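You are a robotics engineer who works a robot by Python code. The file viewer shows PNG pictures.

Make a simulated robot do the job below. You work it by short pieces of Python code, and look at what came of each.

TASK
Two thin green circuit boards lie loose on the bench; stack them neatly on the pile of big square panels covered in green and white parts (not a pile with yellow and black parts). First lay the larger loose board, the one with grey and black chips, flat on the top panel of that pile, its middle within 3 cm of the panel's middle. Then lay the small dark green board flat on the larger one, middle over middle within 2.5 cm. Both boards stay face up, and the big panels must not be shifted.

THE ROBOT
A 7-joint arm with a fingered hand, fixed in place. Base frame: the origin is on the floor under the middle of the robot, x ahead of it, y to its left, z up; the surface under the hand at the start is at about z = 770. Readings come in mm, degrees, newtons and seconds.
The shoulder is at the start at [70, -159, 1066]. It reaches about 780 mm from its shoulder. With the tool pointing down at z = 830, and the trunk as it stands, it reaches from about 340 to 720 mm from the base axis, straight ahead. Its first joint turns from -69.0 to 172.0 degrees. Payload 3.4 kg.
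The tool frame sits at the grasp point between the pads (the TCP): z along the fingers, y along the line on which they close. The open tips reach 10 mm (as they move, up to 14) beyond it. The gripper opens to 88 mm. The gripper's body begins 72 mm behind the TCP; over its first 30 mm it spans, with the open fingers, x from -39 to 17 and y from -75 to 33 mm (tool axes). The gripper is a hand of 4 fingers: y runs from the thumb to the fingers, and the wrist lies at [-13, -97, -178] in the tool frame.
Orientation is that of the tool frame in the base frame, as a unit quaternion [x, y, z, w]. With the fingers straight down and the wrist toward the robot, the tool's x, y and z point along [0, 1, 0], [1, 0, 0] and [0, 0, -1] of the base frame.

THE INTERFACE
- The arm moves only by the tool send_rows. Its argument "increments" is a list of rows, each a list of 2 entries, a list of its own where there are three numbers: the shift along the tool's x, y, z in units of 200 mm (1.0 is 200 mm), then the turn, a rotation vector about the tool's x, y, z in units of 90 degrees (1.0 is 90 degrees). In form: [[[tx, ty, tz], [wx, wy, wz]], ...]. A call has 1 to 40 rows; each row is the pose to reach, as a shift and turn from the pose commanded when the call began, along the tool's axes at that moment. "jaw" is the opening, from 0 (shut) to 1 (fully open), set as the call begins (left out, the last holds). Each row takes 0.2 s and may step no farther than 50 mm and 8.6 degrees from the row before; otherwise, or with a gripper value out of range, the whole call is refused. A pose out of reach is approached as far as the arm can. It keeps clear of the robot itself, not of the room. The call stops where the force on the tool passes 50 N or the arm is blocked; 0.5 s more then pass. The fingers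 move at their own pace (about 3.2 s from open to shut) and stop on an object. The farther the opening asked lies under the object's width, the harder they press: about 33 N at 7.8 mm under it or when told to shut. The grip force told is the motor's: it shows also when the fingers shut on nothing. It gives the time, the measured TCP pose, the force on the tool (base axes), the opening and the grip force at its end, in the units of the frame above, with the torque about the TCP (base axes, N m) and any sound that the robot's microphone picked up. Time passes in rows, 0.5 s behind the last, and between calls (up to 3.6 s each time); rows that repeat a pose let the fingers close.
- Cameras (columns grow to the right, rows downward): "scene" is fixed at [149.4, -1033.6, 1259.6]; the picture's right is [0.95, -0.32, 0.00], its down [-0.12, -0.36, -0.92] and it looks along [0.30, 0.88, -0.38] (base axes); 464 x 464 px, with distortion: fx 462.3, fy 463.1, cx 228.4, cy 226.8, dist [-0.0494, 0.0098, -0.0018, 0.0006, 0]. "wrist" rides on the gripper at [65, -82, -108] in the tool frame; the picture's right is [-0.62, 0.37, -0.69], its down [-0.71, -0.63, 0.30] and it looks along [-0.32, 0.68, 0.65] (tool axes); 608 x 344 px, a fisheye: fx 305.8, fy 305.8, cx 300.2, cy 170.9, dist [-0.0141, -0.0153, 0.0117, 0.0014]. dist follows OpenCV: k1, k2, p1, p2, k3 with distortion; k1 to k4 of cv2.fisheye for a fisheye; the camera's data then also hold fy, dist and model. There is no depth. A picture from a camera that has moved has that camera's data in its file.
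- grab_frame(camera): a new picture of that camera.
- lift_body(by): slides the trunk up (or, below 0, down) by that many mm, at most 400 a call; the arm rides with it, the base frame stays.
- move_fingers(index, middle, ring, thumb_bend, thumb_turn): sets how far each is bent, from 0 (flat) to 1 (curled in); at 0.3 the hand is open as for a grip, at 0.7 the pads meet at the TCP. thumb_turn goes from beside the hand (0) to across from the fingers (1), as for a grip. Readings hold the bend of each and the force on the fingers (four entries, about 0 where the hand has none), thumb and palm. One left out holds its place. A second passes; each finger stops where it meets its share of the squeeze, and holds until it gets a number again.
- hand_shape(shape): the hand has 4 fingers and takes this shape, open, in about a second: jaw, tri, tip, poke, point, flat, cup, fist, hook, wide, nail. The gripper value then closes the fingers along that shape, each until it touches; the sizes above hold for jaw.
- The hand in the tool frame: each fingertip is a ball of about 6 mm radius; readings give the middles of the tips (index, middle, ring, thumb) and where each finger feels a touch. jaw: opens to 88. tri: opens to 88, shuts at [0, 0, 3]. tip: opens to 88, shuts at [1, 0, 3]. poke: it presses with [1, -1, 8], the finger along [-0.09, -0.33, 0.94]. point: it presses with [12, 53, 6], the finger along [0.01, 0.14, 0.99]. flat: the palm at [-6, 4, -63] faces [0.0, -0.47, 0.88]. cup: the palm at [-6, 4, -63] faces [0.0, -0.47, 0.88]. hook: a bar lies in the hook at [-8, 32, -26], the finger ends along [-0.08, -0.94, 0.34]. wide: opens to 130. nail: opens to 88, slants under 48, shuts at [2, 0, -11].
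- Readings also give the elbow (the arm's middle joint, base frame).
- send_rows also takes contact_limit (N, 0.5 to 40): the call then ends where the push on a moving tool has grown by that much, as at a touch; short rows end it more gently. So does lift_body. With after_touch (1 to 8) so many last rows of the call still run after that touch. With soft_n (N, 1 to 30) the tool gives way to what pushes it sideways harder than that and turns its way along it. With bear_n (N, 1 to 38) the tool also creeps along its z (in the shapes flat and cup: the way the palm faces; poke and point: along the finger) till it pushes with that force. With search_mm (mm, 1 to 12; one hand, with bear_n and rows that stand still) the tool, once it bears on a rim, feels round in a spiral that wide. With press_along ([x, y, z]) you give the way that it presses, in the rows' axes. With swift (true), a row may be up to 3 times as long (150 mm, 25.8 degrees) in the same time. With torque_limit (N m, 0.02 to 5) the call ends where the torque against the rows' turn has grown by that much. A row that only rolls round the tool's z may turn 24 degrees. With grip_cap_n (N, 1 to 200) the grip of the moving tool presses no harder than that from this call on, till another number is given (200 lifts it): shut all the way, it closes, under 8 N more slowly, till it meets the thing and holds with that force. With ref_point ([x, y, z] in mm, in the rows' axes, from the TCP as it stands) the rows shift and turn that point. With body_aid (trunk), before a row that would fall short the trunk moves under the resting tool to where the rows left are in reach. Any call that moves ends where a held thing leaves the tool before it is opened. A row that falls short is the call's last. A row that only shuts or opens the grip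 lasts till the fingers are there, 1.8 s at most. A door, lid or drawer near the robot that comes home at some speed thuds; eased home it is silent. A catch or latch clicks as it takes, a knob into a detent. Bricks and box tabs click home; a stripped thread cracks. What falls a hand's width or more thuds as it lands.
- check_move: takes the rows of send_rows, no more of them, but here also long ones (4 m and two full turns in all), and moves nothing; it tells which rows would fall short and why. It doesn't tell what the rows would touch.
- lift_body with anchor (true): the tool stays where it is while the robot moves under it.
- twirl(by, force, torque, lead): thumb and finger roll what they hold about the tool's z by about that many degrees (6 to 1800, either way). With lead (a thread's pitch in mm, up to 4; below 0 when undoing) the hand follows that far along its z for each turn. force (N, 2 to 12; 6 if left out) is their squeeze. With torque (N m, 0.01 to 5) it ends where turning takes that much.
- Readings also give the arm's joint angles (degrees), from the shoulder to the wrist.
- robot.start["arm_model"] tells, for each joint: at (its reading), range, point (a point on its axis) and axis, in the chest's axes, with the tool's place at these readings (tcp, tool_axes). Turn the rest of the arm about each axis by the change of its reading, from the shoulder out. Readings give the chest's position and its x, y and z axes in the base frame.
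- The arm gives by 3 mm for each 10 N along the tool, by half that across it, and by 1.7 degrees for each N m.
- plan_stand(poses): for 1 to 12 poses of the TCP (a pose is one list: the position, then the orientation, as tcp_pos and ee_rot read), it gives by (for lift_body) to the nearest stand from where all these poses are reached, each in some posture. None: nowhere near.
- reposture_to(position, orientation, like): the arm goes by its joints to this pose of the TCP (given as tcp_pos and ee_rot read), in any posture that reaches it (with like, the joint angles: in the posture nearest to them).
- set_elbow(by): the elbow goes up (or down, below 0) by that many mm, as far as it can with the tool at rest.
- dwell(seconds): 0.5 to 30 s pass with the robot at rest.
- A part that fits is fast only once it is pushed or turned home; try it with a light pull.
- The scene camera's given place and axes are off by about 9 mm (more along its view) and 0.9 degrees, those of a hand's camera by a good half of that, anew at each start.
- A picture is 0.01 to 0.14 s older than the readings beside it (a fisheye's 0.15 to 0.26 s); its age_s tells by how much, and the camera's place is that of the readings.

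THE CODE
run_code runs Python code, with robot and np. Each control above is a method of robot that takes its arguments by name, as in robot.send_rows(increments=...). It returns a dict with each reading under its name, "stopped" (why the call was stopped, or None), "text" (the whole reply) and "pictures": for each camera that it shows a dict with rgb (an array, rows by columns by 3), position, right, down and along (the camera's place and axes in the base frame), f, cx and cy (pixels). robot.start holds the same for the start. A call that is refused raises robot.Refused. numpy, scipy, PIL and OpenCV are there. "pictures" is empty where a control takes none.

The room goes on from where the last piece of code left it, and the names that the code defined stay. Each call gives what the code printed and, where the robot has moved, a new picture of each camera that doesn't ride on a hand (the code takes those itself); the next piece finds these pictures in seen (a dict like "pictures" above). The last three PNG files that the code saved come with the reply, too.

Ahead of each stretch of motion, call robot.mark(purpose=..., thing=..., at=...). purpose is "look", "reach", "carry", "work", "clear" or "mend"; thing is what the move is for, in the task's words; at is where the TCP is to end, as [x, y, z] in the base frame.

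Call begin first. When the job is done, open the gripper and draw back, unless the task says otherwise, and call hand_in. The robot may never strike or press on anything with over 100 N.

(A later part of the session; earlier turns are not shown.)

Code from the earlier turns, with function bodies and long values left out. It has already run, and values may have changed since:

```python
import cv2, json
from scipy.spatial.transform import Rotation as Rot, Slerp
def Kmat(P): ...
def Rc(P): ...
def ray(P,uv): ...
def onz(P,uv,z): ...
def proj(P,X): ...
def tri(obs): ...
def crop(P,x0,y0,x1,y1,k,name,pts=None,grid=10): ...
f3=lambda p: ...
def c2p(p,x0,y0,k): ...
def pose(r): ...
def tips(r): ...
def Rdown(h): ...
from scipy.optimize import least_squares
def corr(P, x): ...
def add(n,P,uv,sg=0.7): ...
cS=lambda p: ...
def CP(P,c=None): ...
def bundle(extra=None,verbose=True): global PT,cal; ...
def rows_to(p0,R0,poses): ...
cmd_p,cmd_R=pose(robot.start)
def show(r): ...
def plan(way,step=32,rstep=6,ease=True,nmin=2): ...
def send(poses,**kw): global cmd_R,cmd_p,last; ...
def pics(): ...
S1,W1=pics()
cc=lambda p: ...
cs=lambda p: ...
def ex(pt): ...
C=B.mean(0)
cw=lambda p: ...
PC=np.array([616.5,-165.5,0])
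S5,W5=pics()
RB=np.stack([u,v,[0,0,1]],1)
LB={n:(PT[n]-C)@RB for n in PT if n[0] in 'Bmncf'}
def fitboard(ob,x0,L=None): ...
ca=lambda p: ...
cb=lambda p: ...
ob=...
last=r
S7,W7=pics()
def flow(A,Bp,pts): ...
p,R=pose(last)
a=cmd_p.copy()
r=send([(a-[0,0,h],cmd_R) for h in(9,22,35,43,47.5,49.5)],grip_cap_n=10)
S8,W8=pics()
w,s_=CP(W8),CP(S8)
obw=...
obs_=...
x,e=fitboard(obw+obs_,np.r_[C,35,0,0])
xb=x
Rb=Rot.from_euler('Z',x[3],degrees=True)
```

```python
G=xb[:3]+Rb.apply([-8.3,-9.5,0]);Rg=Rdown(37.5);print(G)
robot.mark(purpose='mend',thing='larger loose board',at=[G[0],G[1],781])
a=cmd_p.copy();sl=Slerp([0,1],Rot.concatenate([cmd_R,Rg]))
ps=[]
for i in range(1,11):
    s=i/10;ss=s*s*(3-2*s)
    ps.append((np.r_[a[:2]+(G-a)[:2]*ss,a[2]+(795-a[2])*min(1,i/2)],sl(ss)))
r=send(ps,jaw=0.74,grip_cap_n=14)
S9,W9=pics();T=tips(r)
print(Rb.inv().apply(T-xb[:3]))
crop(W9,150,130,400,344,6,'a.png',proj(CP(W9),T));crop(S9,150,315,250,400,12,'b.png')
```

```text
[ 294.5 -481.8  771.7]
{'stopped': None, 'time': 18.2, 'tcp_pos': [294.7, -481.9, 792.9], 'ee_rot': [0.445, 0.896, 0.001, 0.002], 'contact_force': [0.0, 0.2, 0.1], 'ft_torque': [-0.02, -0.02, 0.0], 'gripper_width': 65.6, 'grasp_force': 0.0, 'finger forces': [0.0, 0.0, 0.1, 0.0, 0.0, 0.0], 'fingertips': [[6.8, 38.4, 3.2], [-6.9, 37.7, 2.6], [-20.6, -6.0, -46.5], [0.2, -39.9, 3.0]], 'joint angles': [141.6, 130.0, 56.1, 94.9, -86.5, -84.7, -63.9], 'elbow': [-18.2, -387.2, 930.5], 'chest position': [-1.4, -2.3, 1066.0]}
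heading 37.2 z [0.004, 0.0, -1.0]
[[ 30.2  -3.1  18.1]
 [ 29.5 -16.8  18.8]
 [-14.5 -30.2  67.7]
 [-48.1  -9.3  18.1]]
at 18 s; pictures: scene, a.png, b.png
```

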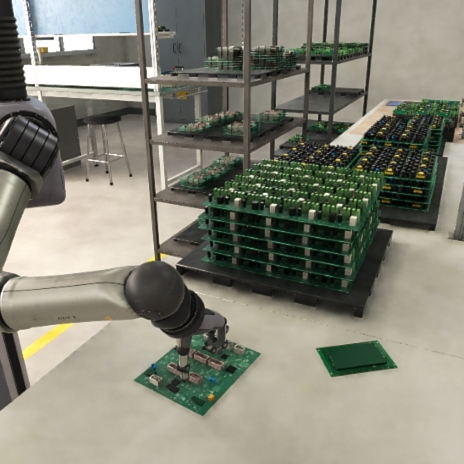

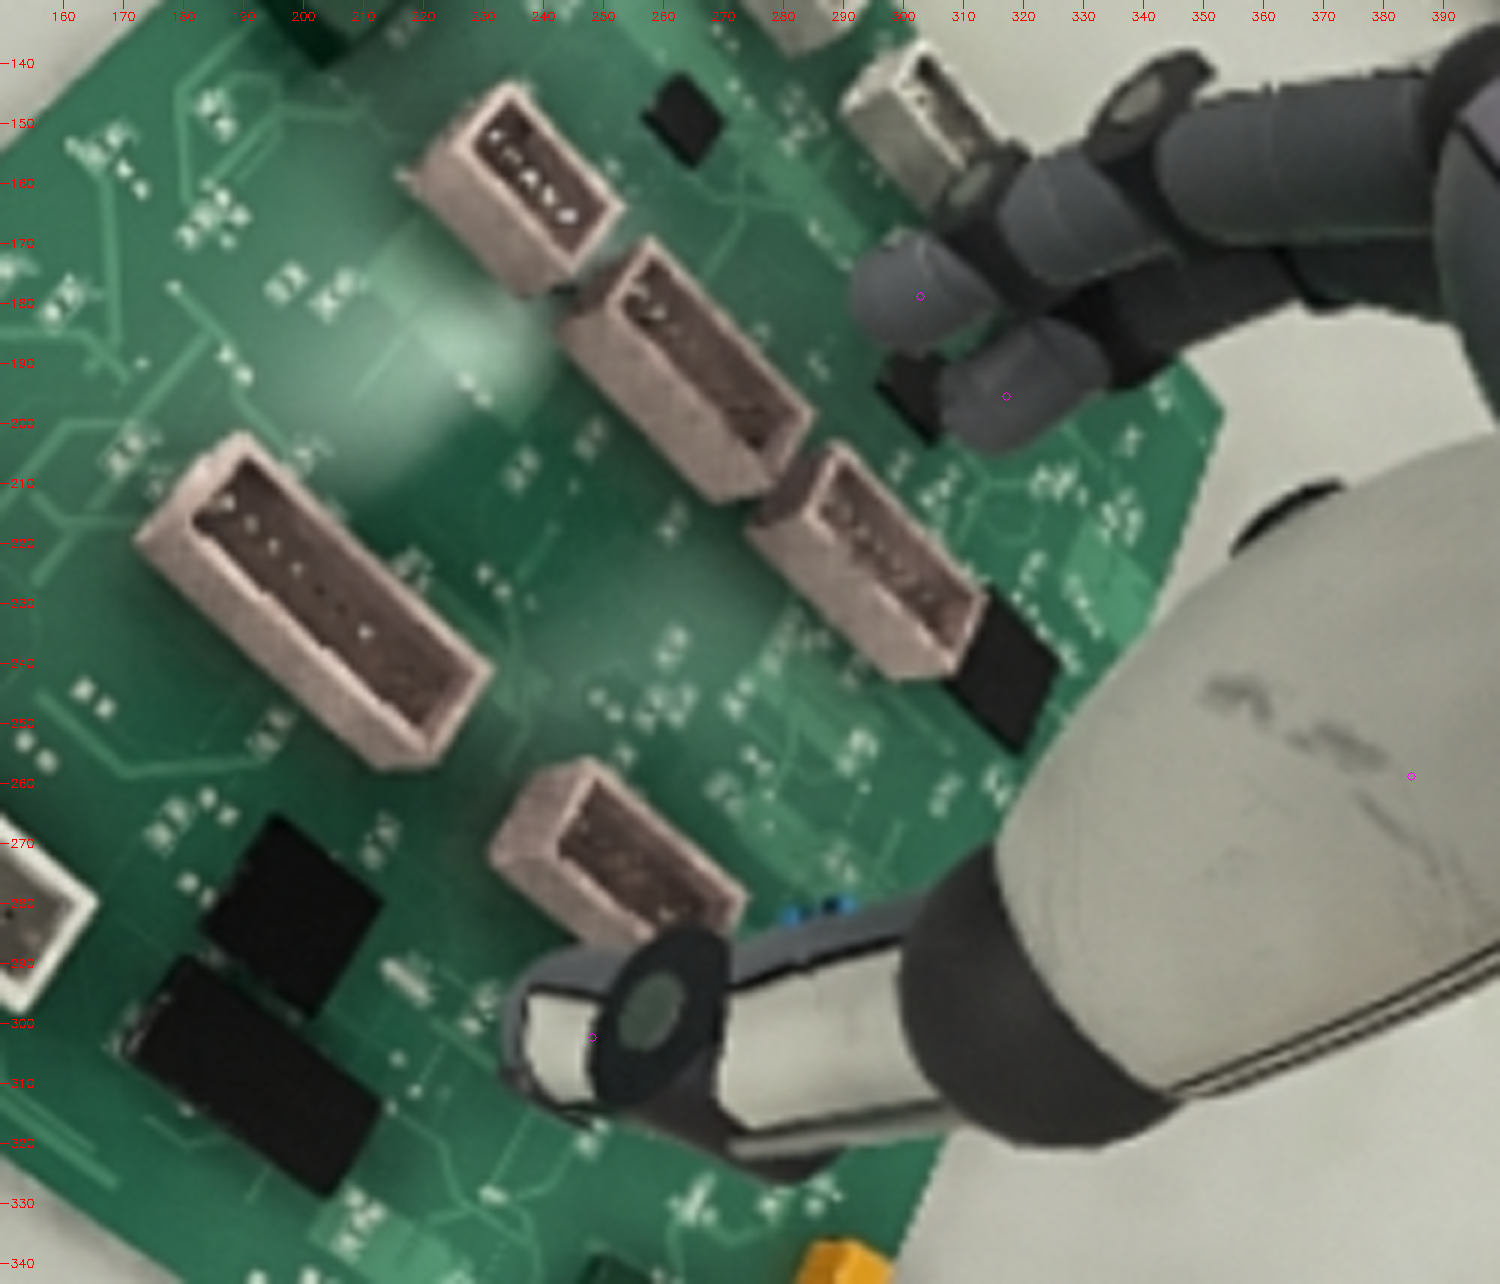

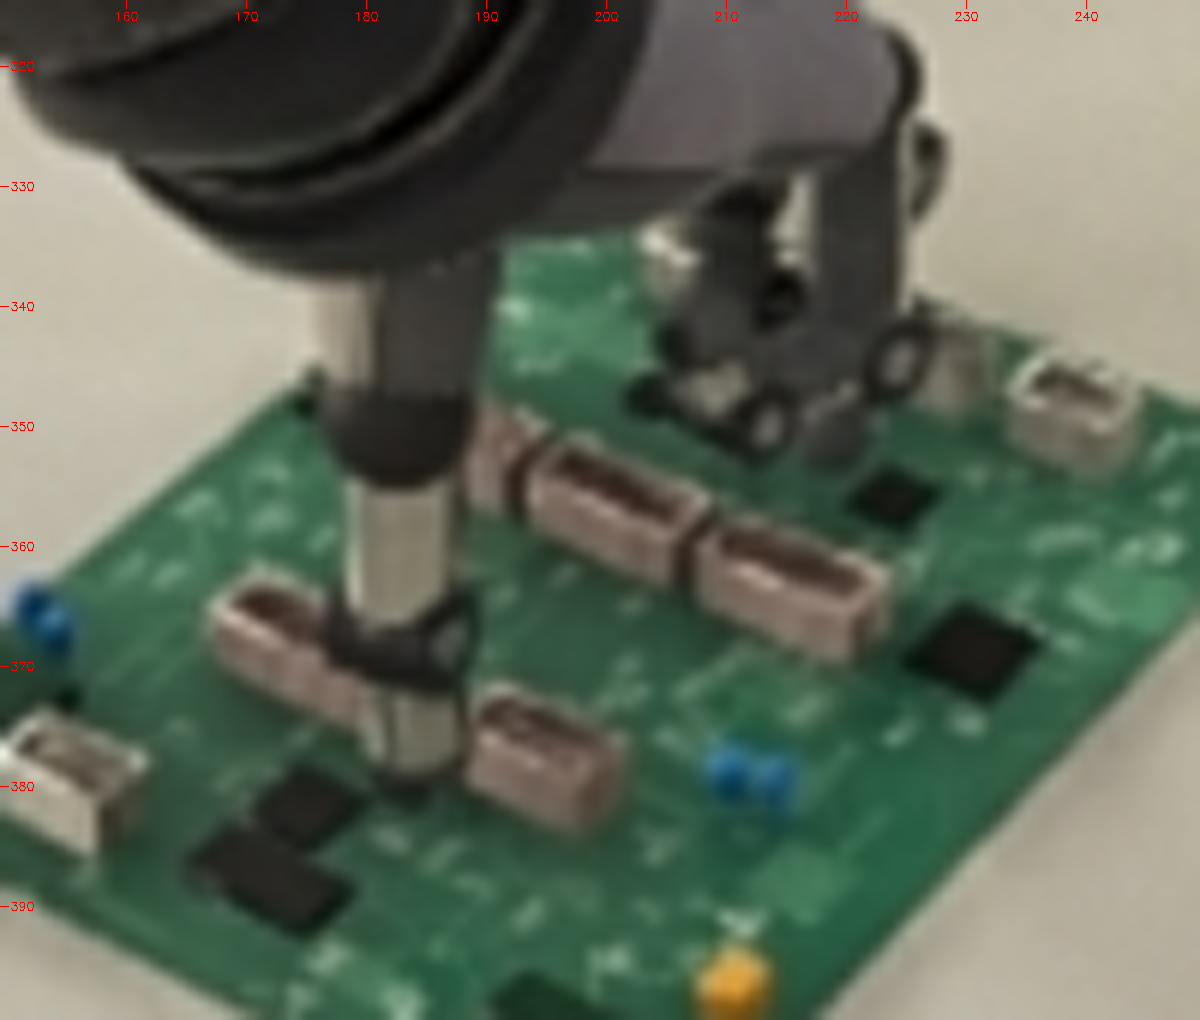

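```python
a=cmd_p.copy();dz=pose(last)[0][2]-779.5;sh=Rb.apply([0.3,0.4,0])
r=send([(a+sh-[0,0,dz*s],Rdown(37.7)) for s in(.3,.55,.72,.82,.89,.95,1)],contact_limit=4)
print([l for l in r['text'].split('\n') if l.startswith('touch')])
if r['tcp_pos'][2]<782.5:
    r=send([(cmd_p,cmd_R)],jaw=0.54,grip_cap_n=14)
    print(r['text'])
R10=r;S10,W10=pics();T=tips(r)
print(Rb.inv().apply(T-xb[:3]))
crop(W10,150,130,400,344,6,'a.png',proj(CP(W10),T));crop(S10,150,315,250,400,12,'b.png')
```

```text
{'stopped': None, 'time': 19.9, 'tcp_pos': [294.3, -479.7, 781.5], 'ee_rot': [0.441, 0.898, 0.002, 0.002], 'contact_force': [0.5, -0.4, 2.3], 'ft_torque': [0.04, -0.04, 0.0], 'gripper_width': 65.7, 'grasp_force': 0.1, 'finger forces': [0.1, 2.4, 0.0, 0.1, 0.1, 0.0], 'fingertips': [[6.8, 38.4, 3.2], [-6.9, 38.1, 3.4], [-20.6, -6.0, -46.5], [0.2, -39.9, 3.0]], 'joint angles': [142.6, 130.7, 54.4, 93.8, -87.1, -84.1, -65.7], 'elbow': [-17.7, -385.3, 926.0], 'chest position': [-0.9, -1.6, 1065.9]}
heading 37.7 z [0.005, 0.002, -1.0]
['touch: [-, [-9.0, 39.0, 9.7], -, -]']
{'stopped': None, 'time': 21.5, 'tcp_pos': [294.7, -479.9, 781.5], 'ee_rot': [0.441, 0.898, 0.001, 0.003], 'contact_force': [1.0, 0.7, 2.4], 'ft_torque': [-0.07, 0.03, 0.03], 'gripper_width': 48.8, 'grasp_force': 8.1, 'finger forces': [6.8, 6.2, 0.0, 0.0, 13.9, 0.0], 'fingertips': [[6.2, 29.8, 2.9], [-7.1, 30.2, 3.0], [-21.2, -6.2, -50.5], [-0.7, -30.9, 2.4]], 'joint angles': [142.6, 130.6, 54.3, 93.7, -87.2, -84.1, -65.6], 'elbow': [-17.7, -385.3, 926.0], 'chest position': [-0.7, -1.3, 1065.8]}
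heading 37.7 z [0.006, -0.001, -1.0]
time: 21.5
tcp_pos: [294.7, -479.9, 781.5]
ee_rot: [0.441, 0.898, 0.001, 0.003]
contact_force: [1.0, 0.7, 2.4]
mean force: [0.68, 0.57, 2.9]
ft_torque: [-0.07, 0.03, 0.03]
gripper_width: 48.8
grasp_force: 8.1
shape: tri
bend: [0.48, 0.48, 0.99, 0.48, 1.0]
finger forces: [6.8, 6.2, 0.0, 0.0, 13.9, 0.0]
fingertips: [[6.2, 29.8, 2.9], [-7.1, 30.2, 3.0], [-21.2, -6.2, -50.5], [-0.7, -30.9, 2.4]]
touch: [[7.4, 27.9, 3.9], [-7.2, 26.9, 2.5], -, [0.8, -28.5, 3.9]]
joint angles: [142.6, 130.6, 54.3, 93.7, -87.2, -84.1, -65.6]
elbow: [-17.7, -385.3, 926.0]
joints allow a turn about the tool's z of: [190.0, -70.0]
trunk travel left (down, up): [-689.0, 151.0]
chest position: [-0.7, -1.3, 1065.8]
chest axes: [[1.0, 0.0, 0.0004], [0.0, 1.0, 0.0014], [-0.0004, -0.0014, 1.0]]
[[ 22.8  -1.8   7. ]
 [ 23.2 -15.1   7. ]
 [-13.3 -29.1  60.4]
 [-37.9  -9.    7.3]]
at 22 s; pictures: scene, a.png, b.png
```

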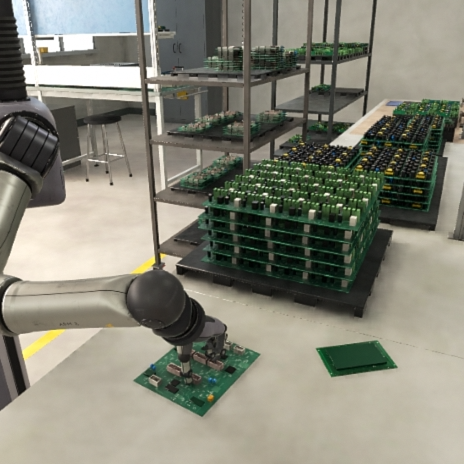

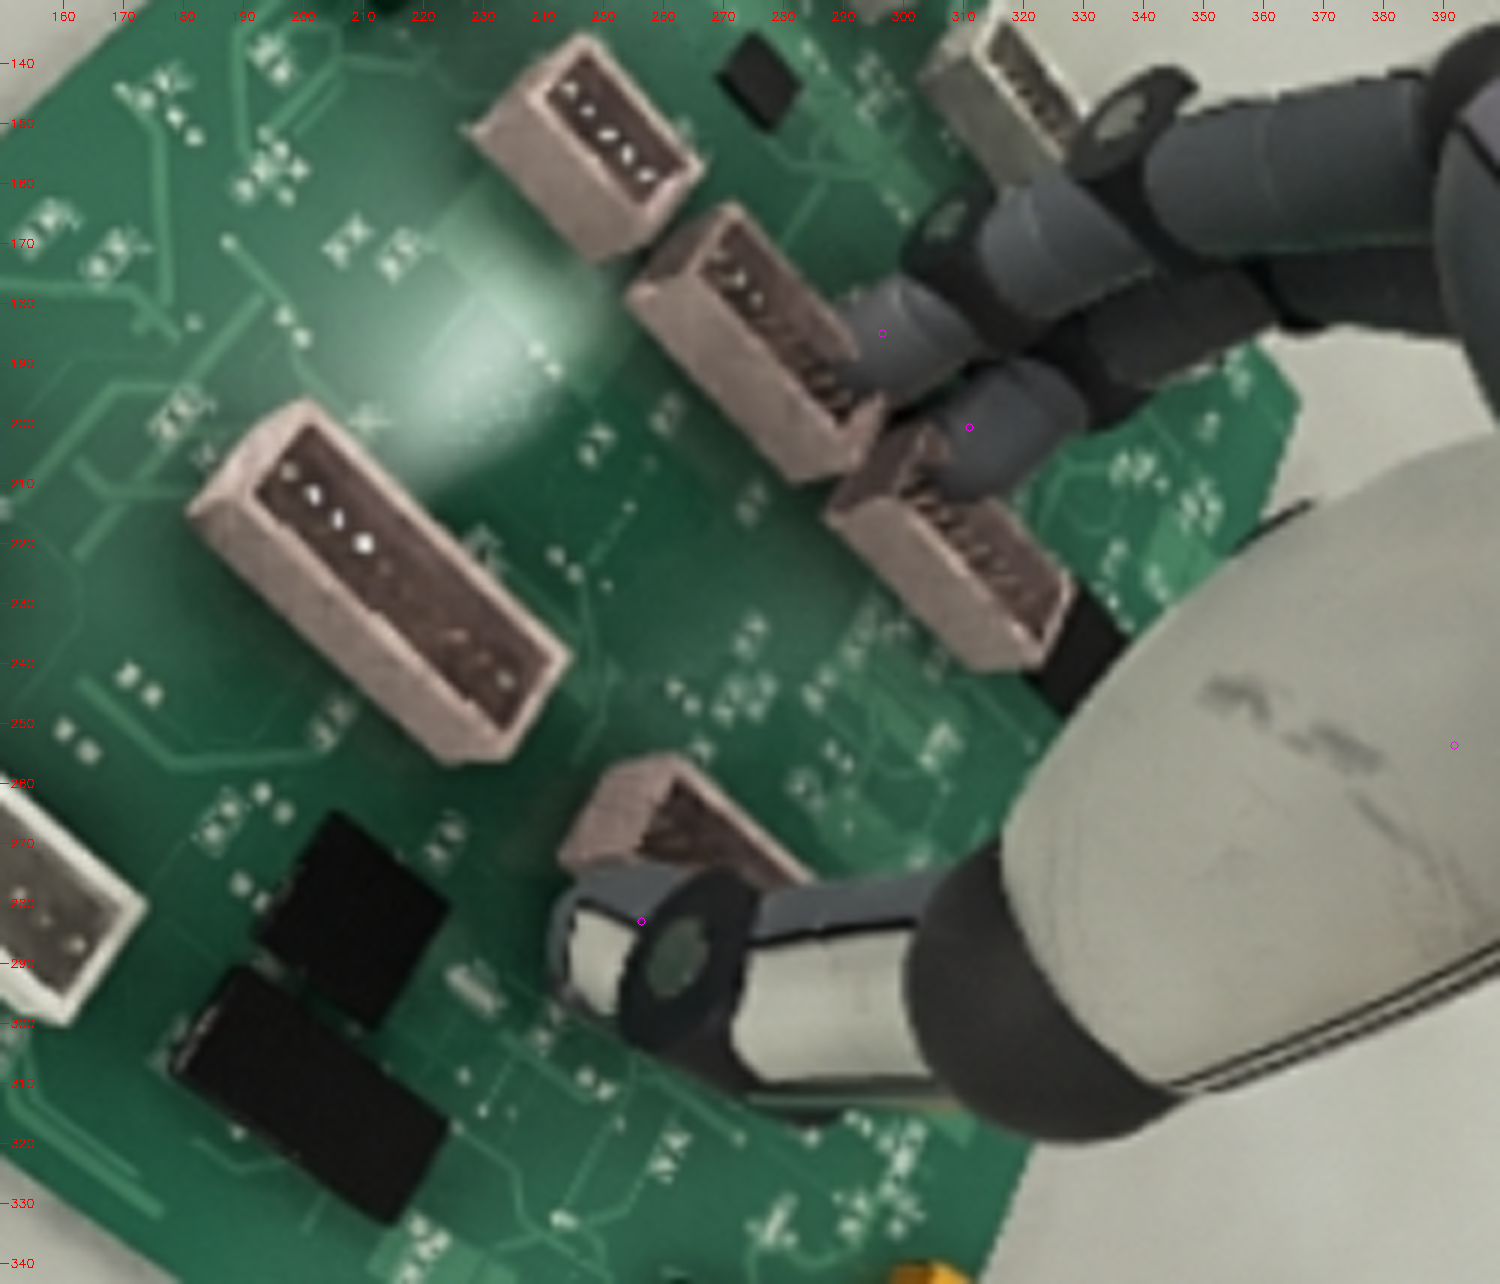

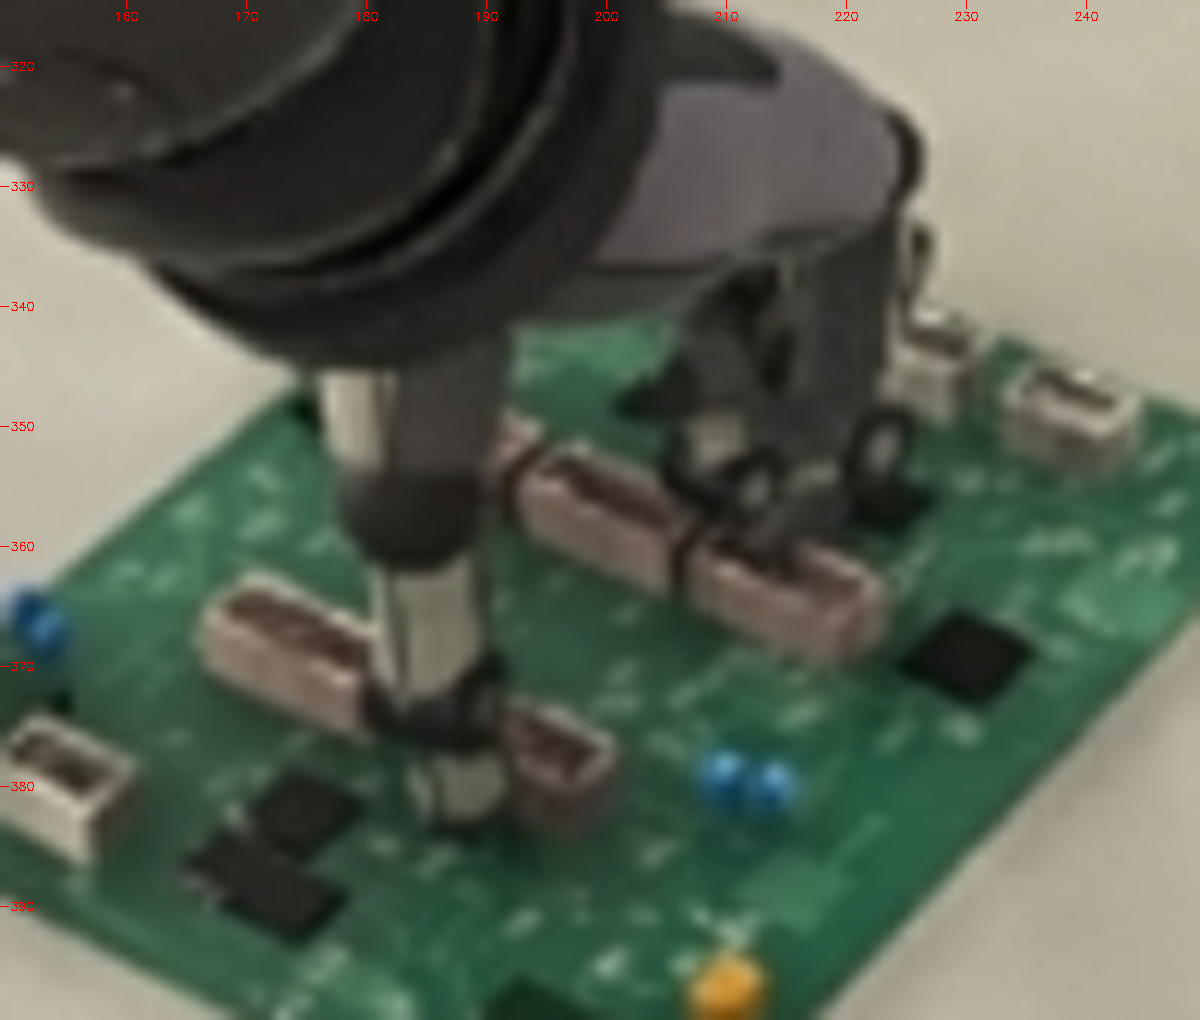

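```python
cq=lambda p:c2p(p,150,130,6)
wp=cq([[305,400],[570,657],[192,512],[583,35],[758,82],[145,905],[385,1222],[448,905],[627,292]])
robot.mark(purpose='carry',thing='larger loose board',at=[617,-177,962])
a=cmd_p.copy()
r=send([(a+[0,0,h],cmd_R) for h in(1.5,4,7,10,13,15)])
print([l for l in r['text'].split('\n') if l.startswith('touch')])
S11,W11=pics();print(flow(W10,W11,wp).T)
if not r['stopped'] and np.abs(flow(W10,W11,wp)).max()<8:
    r=send([(a+[0,0,h],cmd_R) for h in(17,19,21,23,25)])
    print([l for l in r['text'].split('\n') if l.startswith('touch')])
S12,W12=pics();print(flow(W11,W12,wp).T)
crop(W12,0,0,608,344,3,'a.png',grid=20);crop(S12,110,260,290,430,7,'b.png')
```

```text
{'stopped': None, 'time': 23.4, 'tcp_pos': [295.7, -481.6, 794.0], 'ee_rot': [0.441, 0.898, 0.001, 0.002], 'contact_force': [-0.3, 0.2, -1.4], 'ft_torque': [-0.04, -0.04, 0.04], 'gripper_width': 48.5, 'grasp_force': 4.8, 'finger forces': [3.1, 3.3, 0.0, 0.0, 6.2, 0.0], 'fingertips': [[8.7, 29.5, 3.2], [-7.4, 30.0, 3.8], [-21.0, -3.7, -55.0], [-0.2, -31.6, 1.8]], 'joint angles': [141.9, 129.7, 56.0, 94.6, -86.3, -85.1, -64.2], 'elbow': [-15.2, -391.2, 930.1], 'chest position': [-0.7, -2.0, 1065.8]}
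heading 37.7 z [0.004, 0.0, -1.0]
['touch: [[7.8, 26.2, 2.8], [-6.4, 26.6, 3.7], -, [-0.5, -28.7, 2.7]]']
[[-1.1 -0.9 -1.9 -1.8 -1.6 -0.6 -0.7 -1.2 -0.7]
 [ 0.8  0.7  1.7  0.3  1.   1.   0.6  1.3  0.9]]
{'stopped': None, 'time': 24.9, 'tcp_pos': [294.1, -479.8, 804.3], 'ee_rot': [0.441, 0.898, 0.001, 0.002], 'contact_force': [-0.3, -0.1, -0.1], 'ft_torque': [-0.03, 0.02, -0.01], 'gripper_width': 49.2, 'grasp_force': 7.7, 'finger forces': [3.5, 4.2, 0.0, 0.0, 7.1, 0.1], 'fingertips': [[6.4, 29.8, 3.5], [-6.0, 30.3, 2.6], [-21.0, -3.7, -55.0], [0.4, -32.6, 2.6]], 'joint angles': [141.2, 129.1, 57.7, 95.3, -85.6, -86.2, -63.2], 'elbow': [-17.7, -390.4, 933.2], 'chest position': [-0.7, -2.0, 1065.8]}
heading 37.7 z [0.004, 0.0, -1.0]
['touch: [[7.3, 25.9, 3.2], [-7.0, 25.3, 3.4], -, [-0.2, -28.3, 3.4]]']
[[-0.9 -0.8 -0.6 -0.5  0.1 -1.2 -0.5 -0.4 -0.3]
 [ 0.5 -0.   0.5  0.7  0.6 -0.3 -0.1  0.1  0.3]]
at 25 s; pictures: scene, a.png, b.png
```

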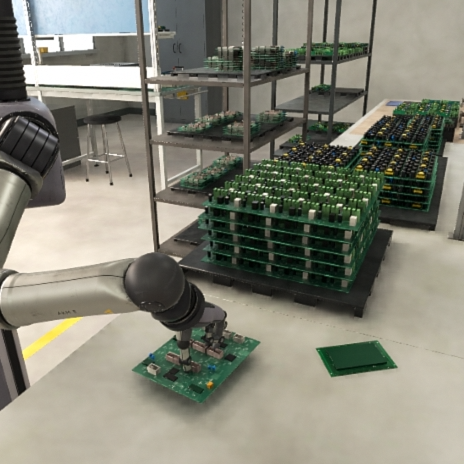

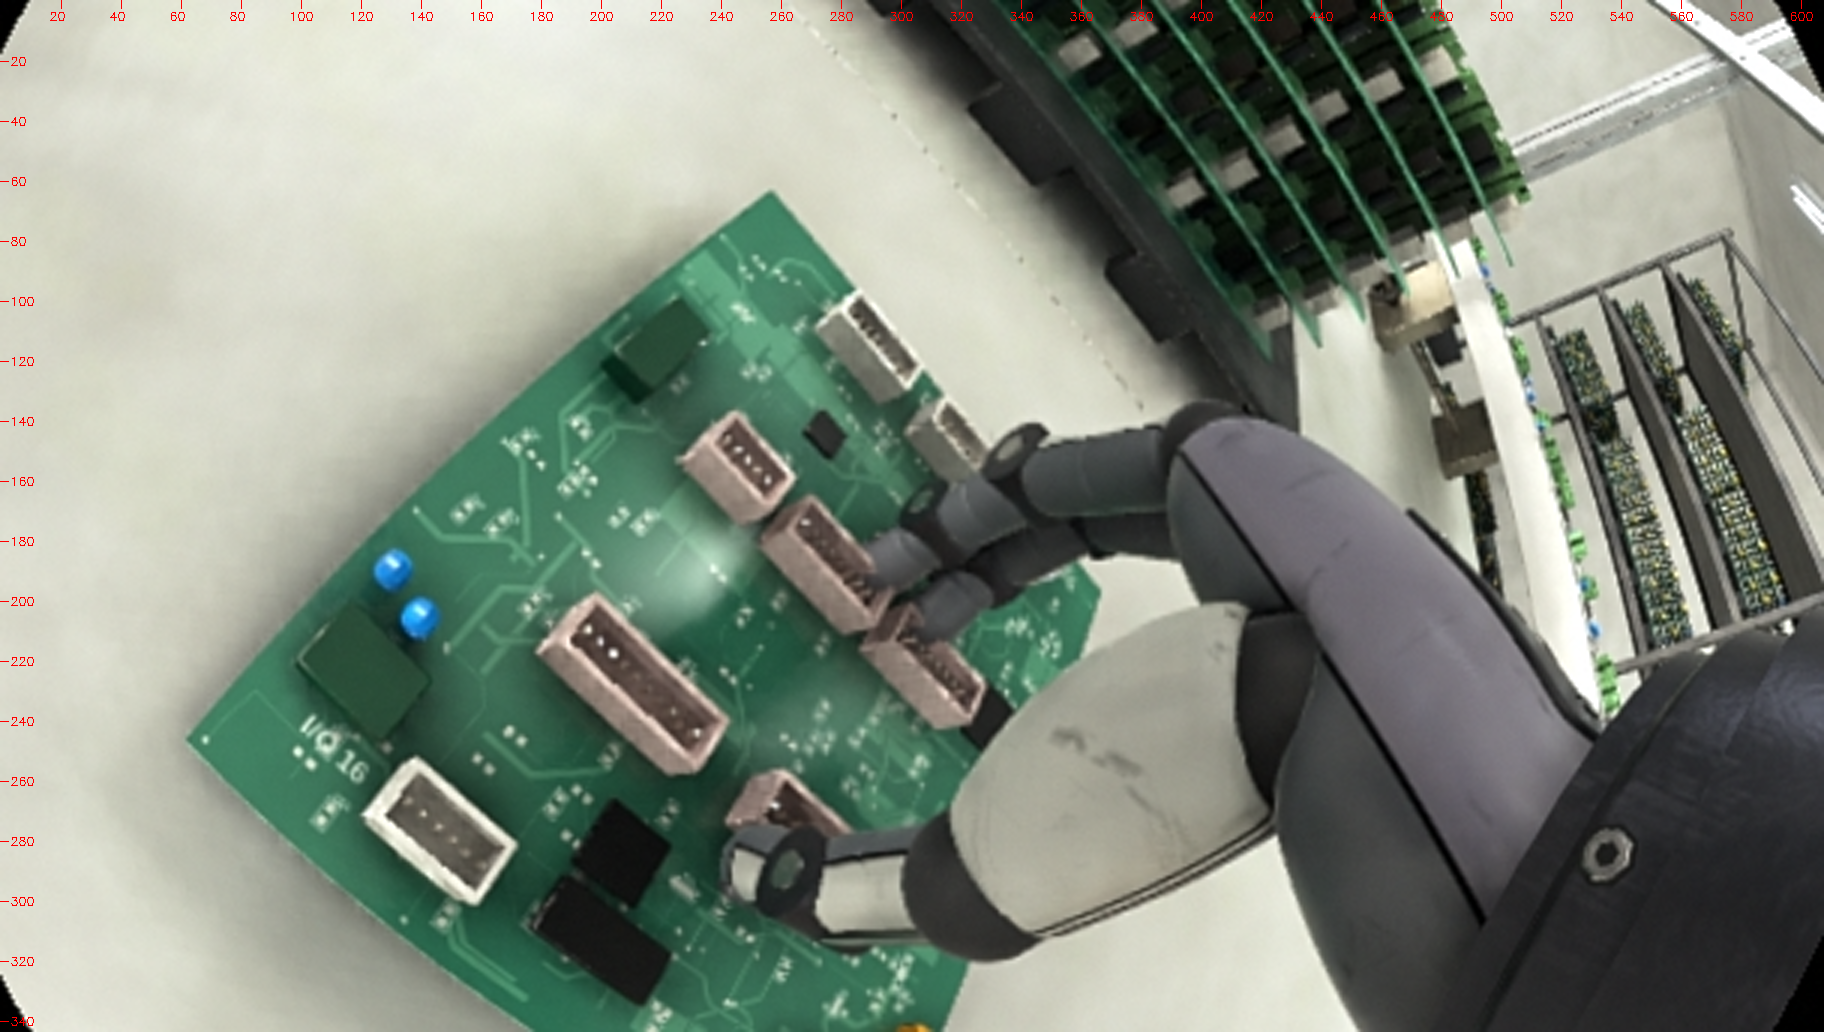

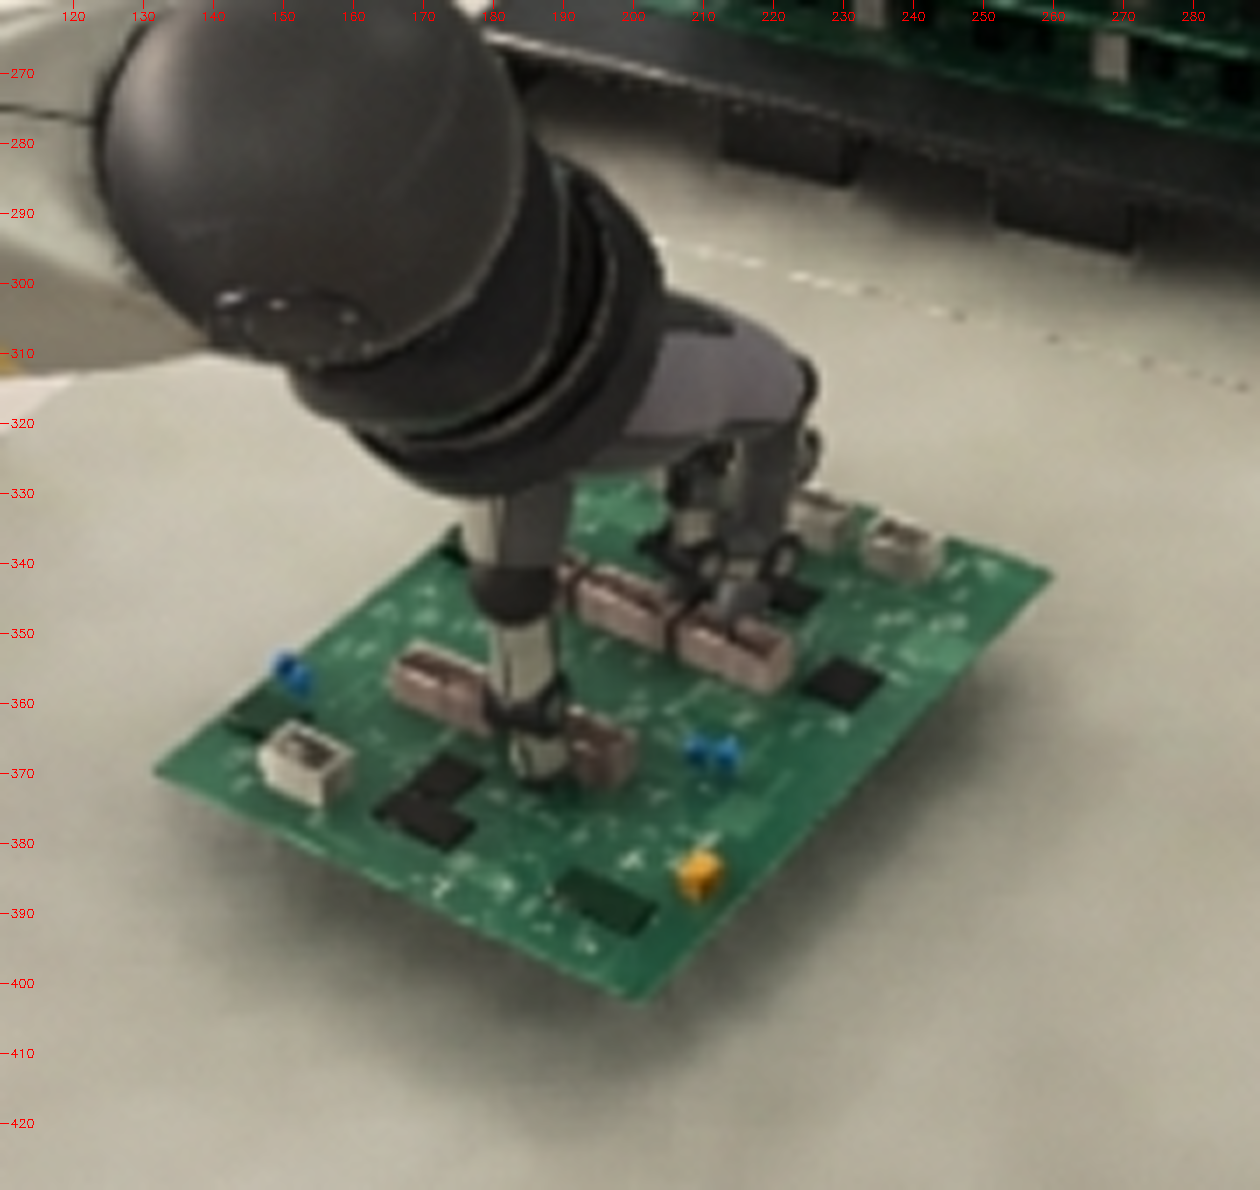

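```python
def toolcam(P,r):
    p,R=pose(r);Q=CP(P);Q['position']=R.inv().apply(Q['position']-p)
    for k in('right','down','along'):Q[k]=R.inv().apply(Q[k])
    return Q
TC=toolcam(W10,R10)
g=cv2.cvtColor(W10['rgb'],cv2.COLOR_RGB2GRAY)
hsv=cv2.cvtColor(cv2.medianBlur(W10['rgb'],7),cv2.COLOR_RGB2HSV)
mask=((hsv[...,0]>60)&(hsv[...,0]<90)&(hsv[...,1]>60)).astype(np.uint8)
mask=cv2.morphologyEx(mask,cv2.MORPH_CLOSE,np.ones((7,7),np.uint8));mask=cv2.erode(mask,np.ones((9,9),np.uint8));mask[:,370:]=0;mask[:62]=0
fp=cv2.goodFeaturesToTrack(g,80,0.03,6,mask=mask).reshape(-1,2);X0=onz(TC,fp,10.0);print(len(fp))
def inhand(W):
    q=fp+flow(W10,W,fp)
    o=least_squares(lambda x:(proj(TC,Rot.from_rotvec(x[3:],degrees=True).apply(X0-[0,0,3])+[0,0,3]+x[:3])-q).ravel(),np.zeros(6),loss='cauchy',f_scale=.2)
    print(np.round(o.x,2).tolist(),np.median(np.abs(o.fun)));return o.x
inhand(W11);inhand(W12)
```

```text
80
[0.22, -0.59, 0.3, 0.55, 0.02, -0.07] 0.1083464777107821
[0.16, -0.59, 0.46, 0.15, -1.08, 0.05] 0.11567229895392472
at 25 s; pictures: none, as the robot has not moved
```

```python
a=cmd_p.copy()
r=send([(a+[0,0,h],cmd_R) for h in(2,4,6,8,10)],jaw=0.5,grip_cap_n=12)
print([l for l in r['text'].split('\n') if l.startswith('touch')])
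S13,W13=pics();inhand(W13)
crop(W13,150,130,400,344,6,'a.png')
```

```text
{'stopped': None, 'time': 26.3, 'tcp_pos': [294.2, -480.1, 814.6], 'ee_rot': [0.441, 0.898, 0.001, 0.003], 'contact_force': [-0.7, -0.2, 0.1], 'ft_torque': [-0.04, 0.0, 0.01], 'gripper_width': 48.8, 'grasp_force': 12.1, 'finger forces': [5.9, 6.0, 0.1, 0.1, 11.4, 0.1], 'fingertips': [[8.1, 30.2, 3.1], [-6.0, 30.3, 2.6], [-21.0, -3.7, -55.0], [0.4, -32.6, 2.6]], 'joint angles': [141.8, 129.3, 58.9, 96.3, -85.9, -87.7, -62.0], 'elbow': [-15.7, -389.1, 932.4], 'chest position': [-0.7, -2.0, 1065.8]}
heading 37.7 z [0.006, -0.001, -1.0]
['touch: [[8.1, 26.3, 3.9], [-8.0, 26.0, 3.9], -, [-0.1, -27.9, 3.3]]']
[0.0, -0.91, 0.44, 0.28, -1.01, -0.45] 0.07298060856140864
at 26 s; pictures: scene, a.png
```

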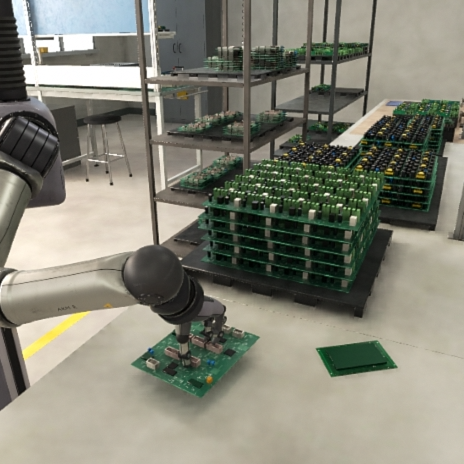

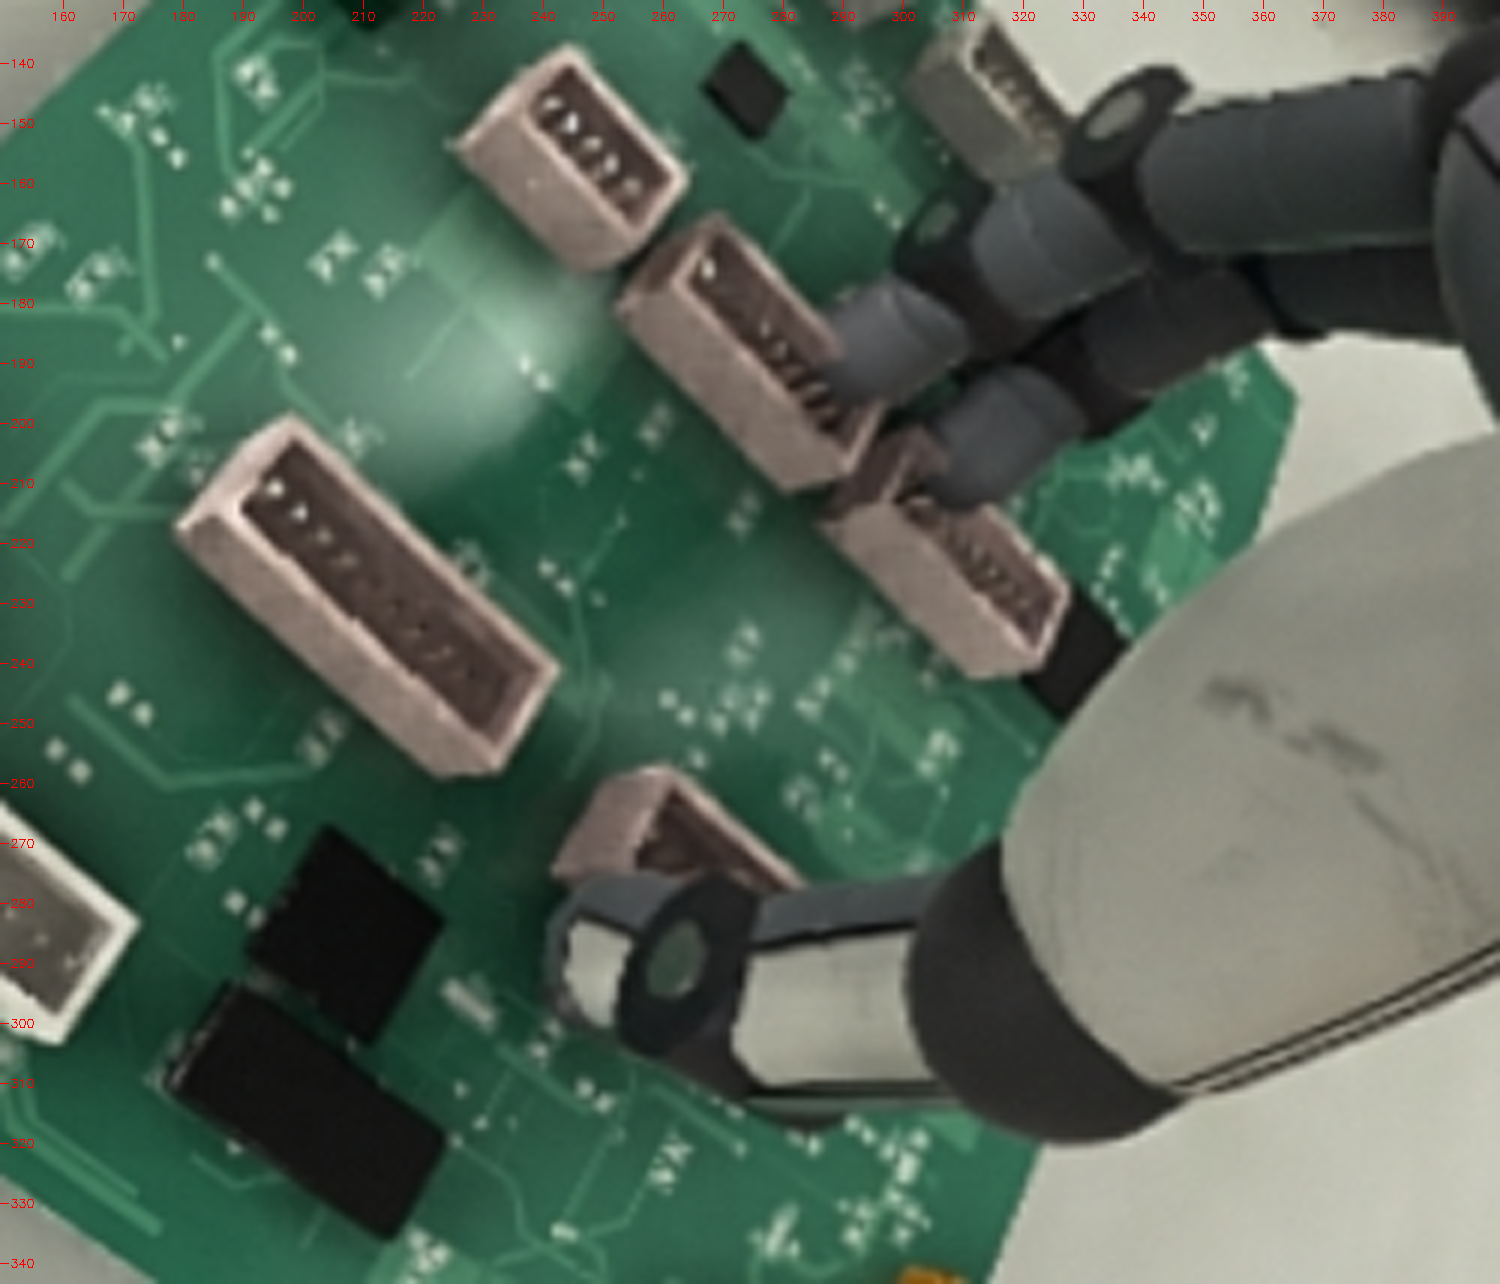

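```python
Rp=Rdown(44.5);place=PC-Rp.apply([8.1,5.1,0]);place[2]=980;print(place)
robot.mark(purpose='carry',thing='larger loose board',at=[place[0],place[1],963])
ps=plan([([308,-466,900],Rdown(38)),([365,-412,1008],Rdown(40)),([place[0]-25,place[1]-24,1003],Rp),(place,Rp)],step=32)
ck=robot.check_move(increments=rows_to(cmd_p,cmd_R,ps))['text'];print(len(ps),ck)
if ck.startswith('every row'):
    r=send(ps)
    R14=r;S14,W14=pics();inhand(W14)
    crop(W14,0,0,608,344,3,'a.png',grid=20);crop(S14,180,90,400,250,6,'b.png')
```

```text
[ 618.5 -174.9  980. ]
21 every row is in reach
fingertips at the last pose, as now bent (base frame): [[634.0, -148.0, 977.0], [645.0, -158.0, 977.0], [630.0, -192.0, 1035.0], [596.0, -197.0, 977.0]]
{'stopped': None, 'time': 31.5, 'tcp_pos': [618.4, -175.4, 978.6], 'ee_rot': [0.388, 0.922, 0.001, 0.001], 'contact_force': [0.6, -0.3, -1.0], 'ft_torque': [0.0, -0.01, 0.01], 'gripper_width': 48.6, 'grasp_force': 11.6, 'finger forces': [6.0, 5.9, 0.0, 0.1, 11.4, 0.0], 'fingertips': [[6.6, 29.8, 2.4], [-6.0, 30.3, 2.6], [-21.0, -3.7, -55.0], [0.4, -32.6, 2.6]], 'joint angles': [119.1, 42.2, 57.8, 69.5, -48.8, -53.6, -29.9], 'elbow': [273.2, -328.1, 1164.2], 'chest position': [0.8, -2.5, 1066.5]}
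heading 44.4 z [0.003, 0.001, -1.0]
[-0.2, -0.88, 0.53, 0.02, -1.58, -0.39] 0.5141788346191873
at 32 s; pictures: scene, a.png, b.png
```

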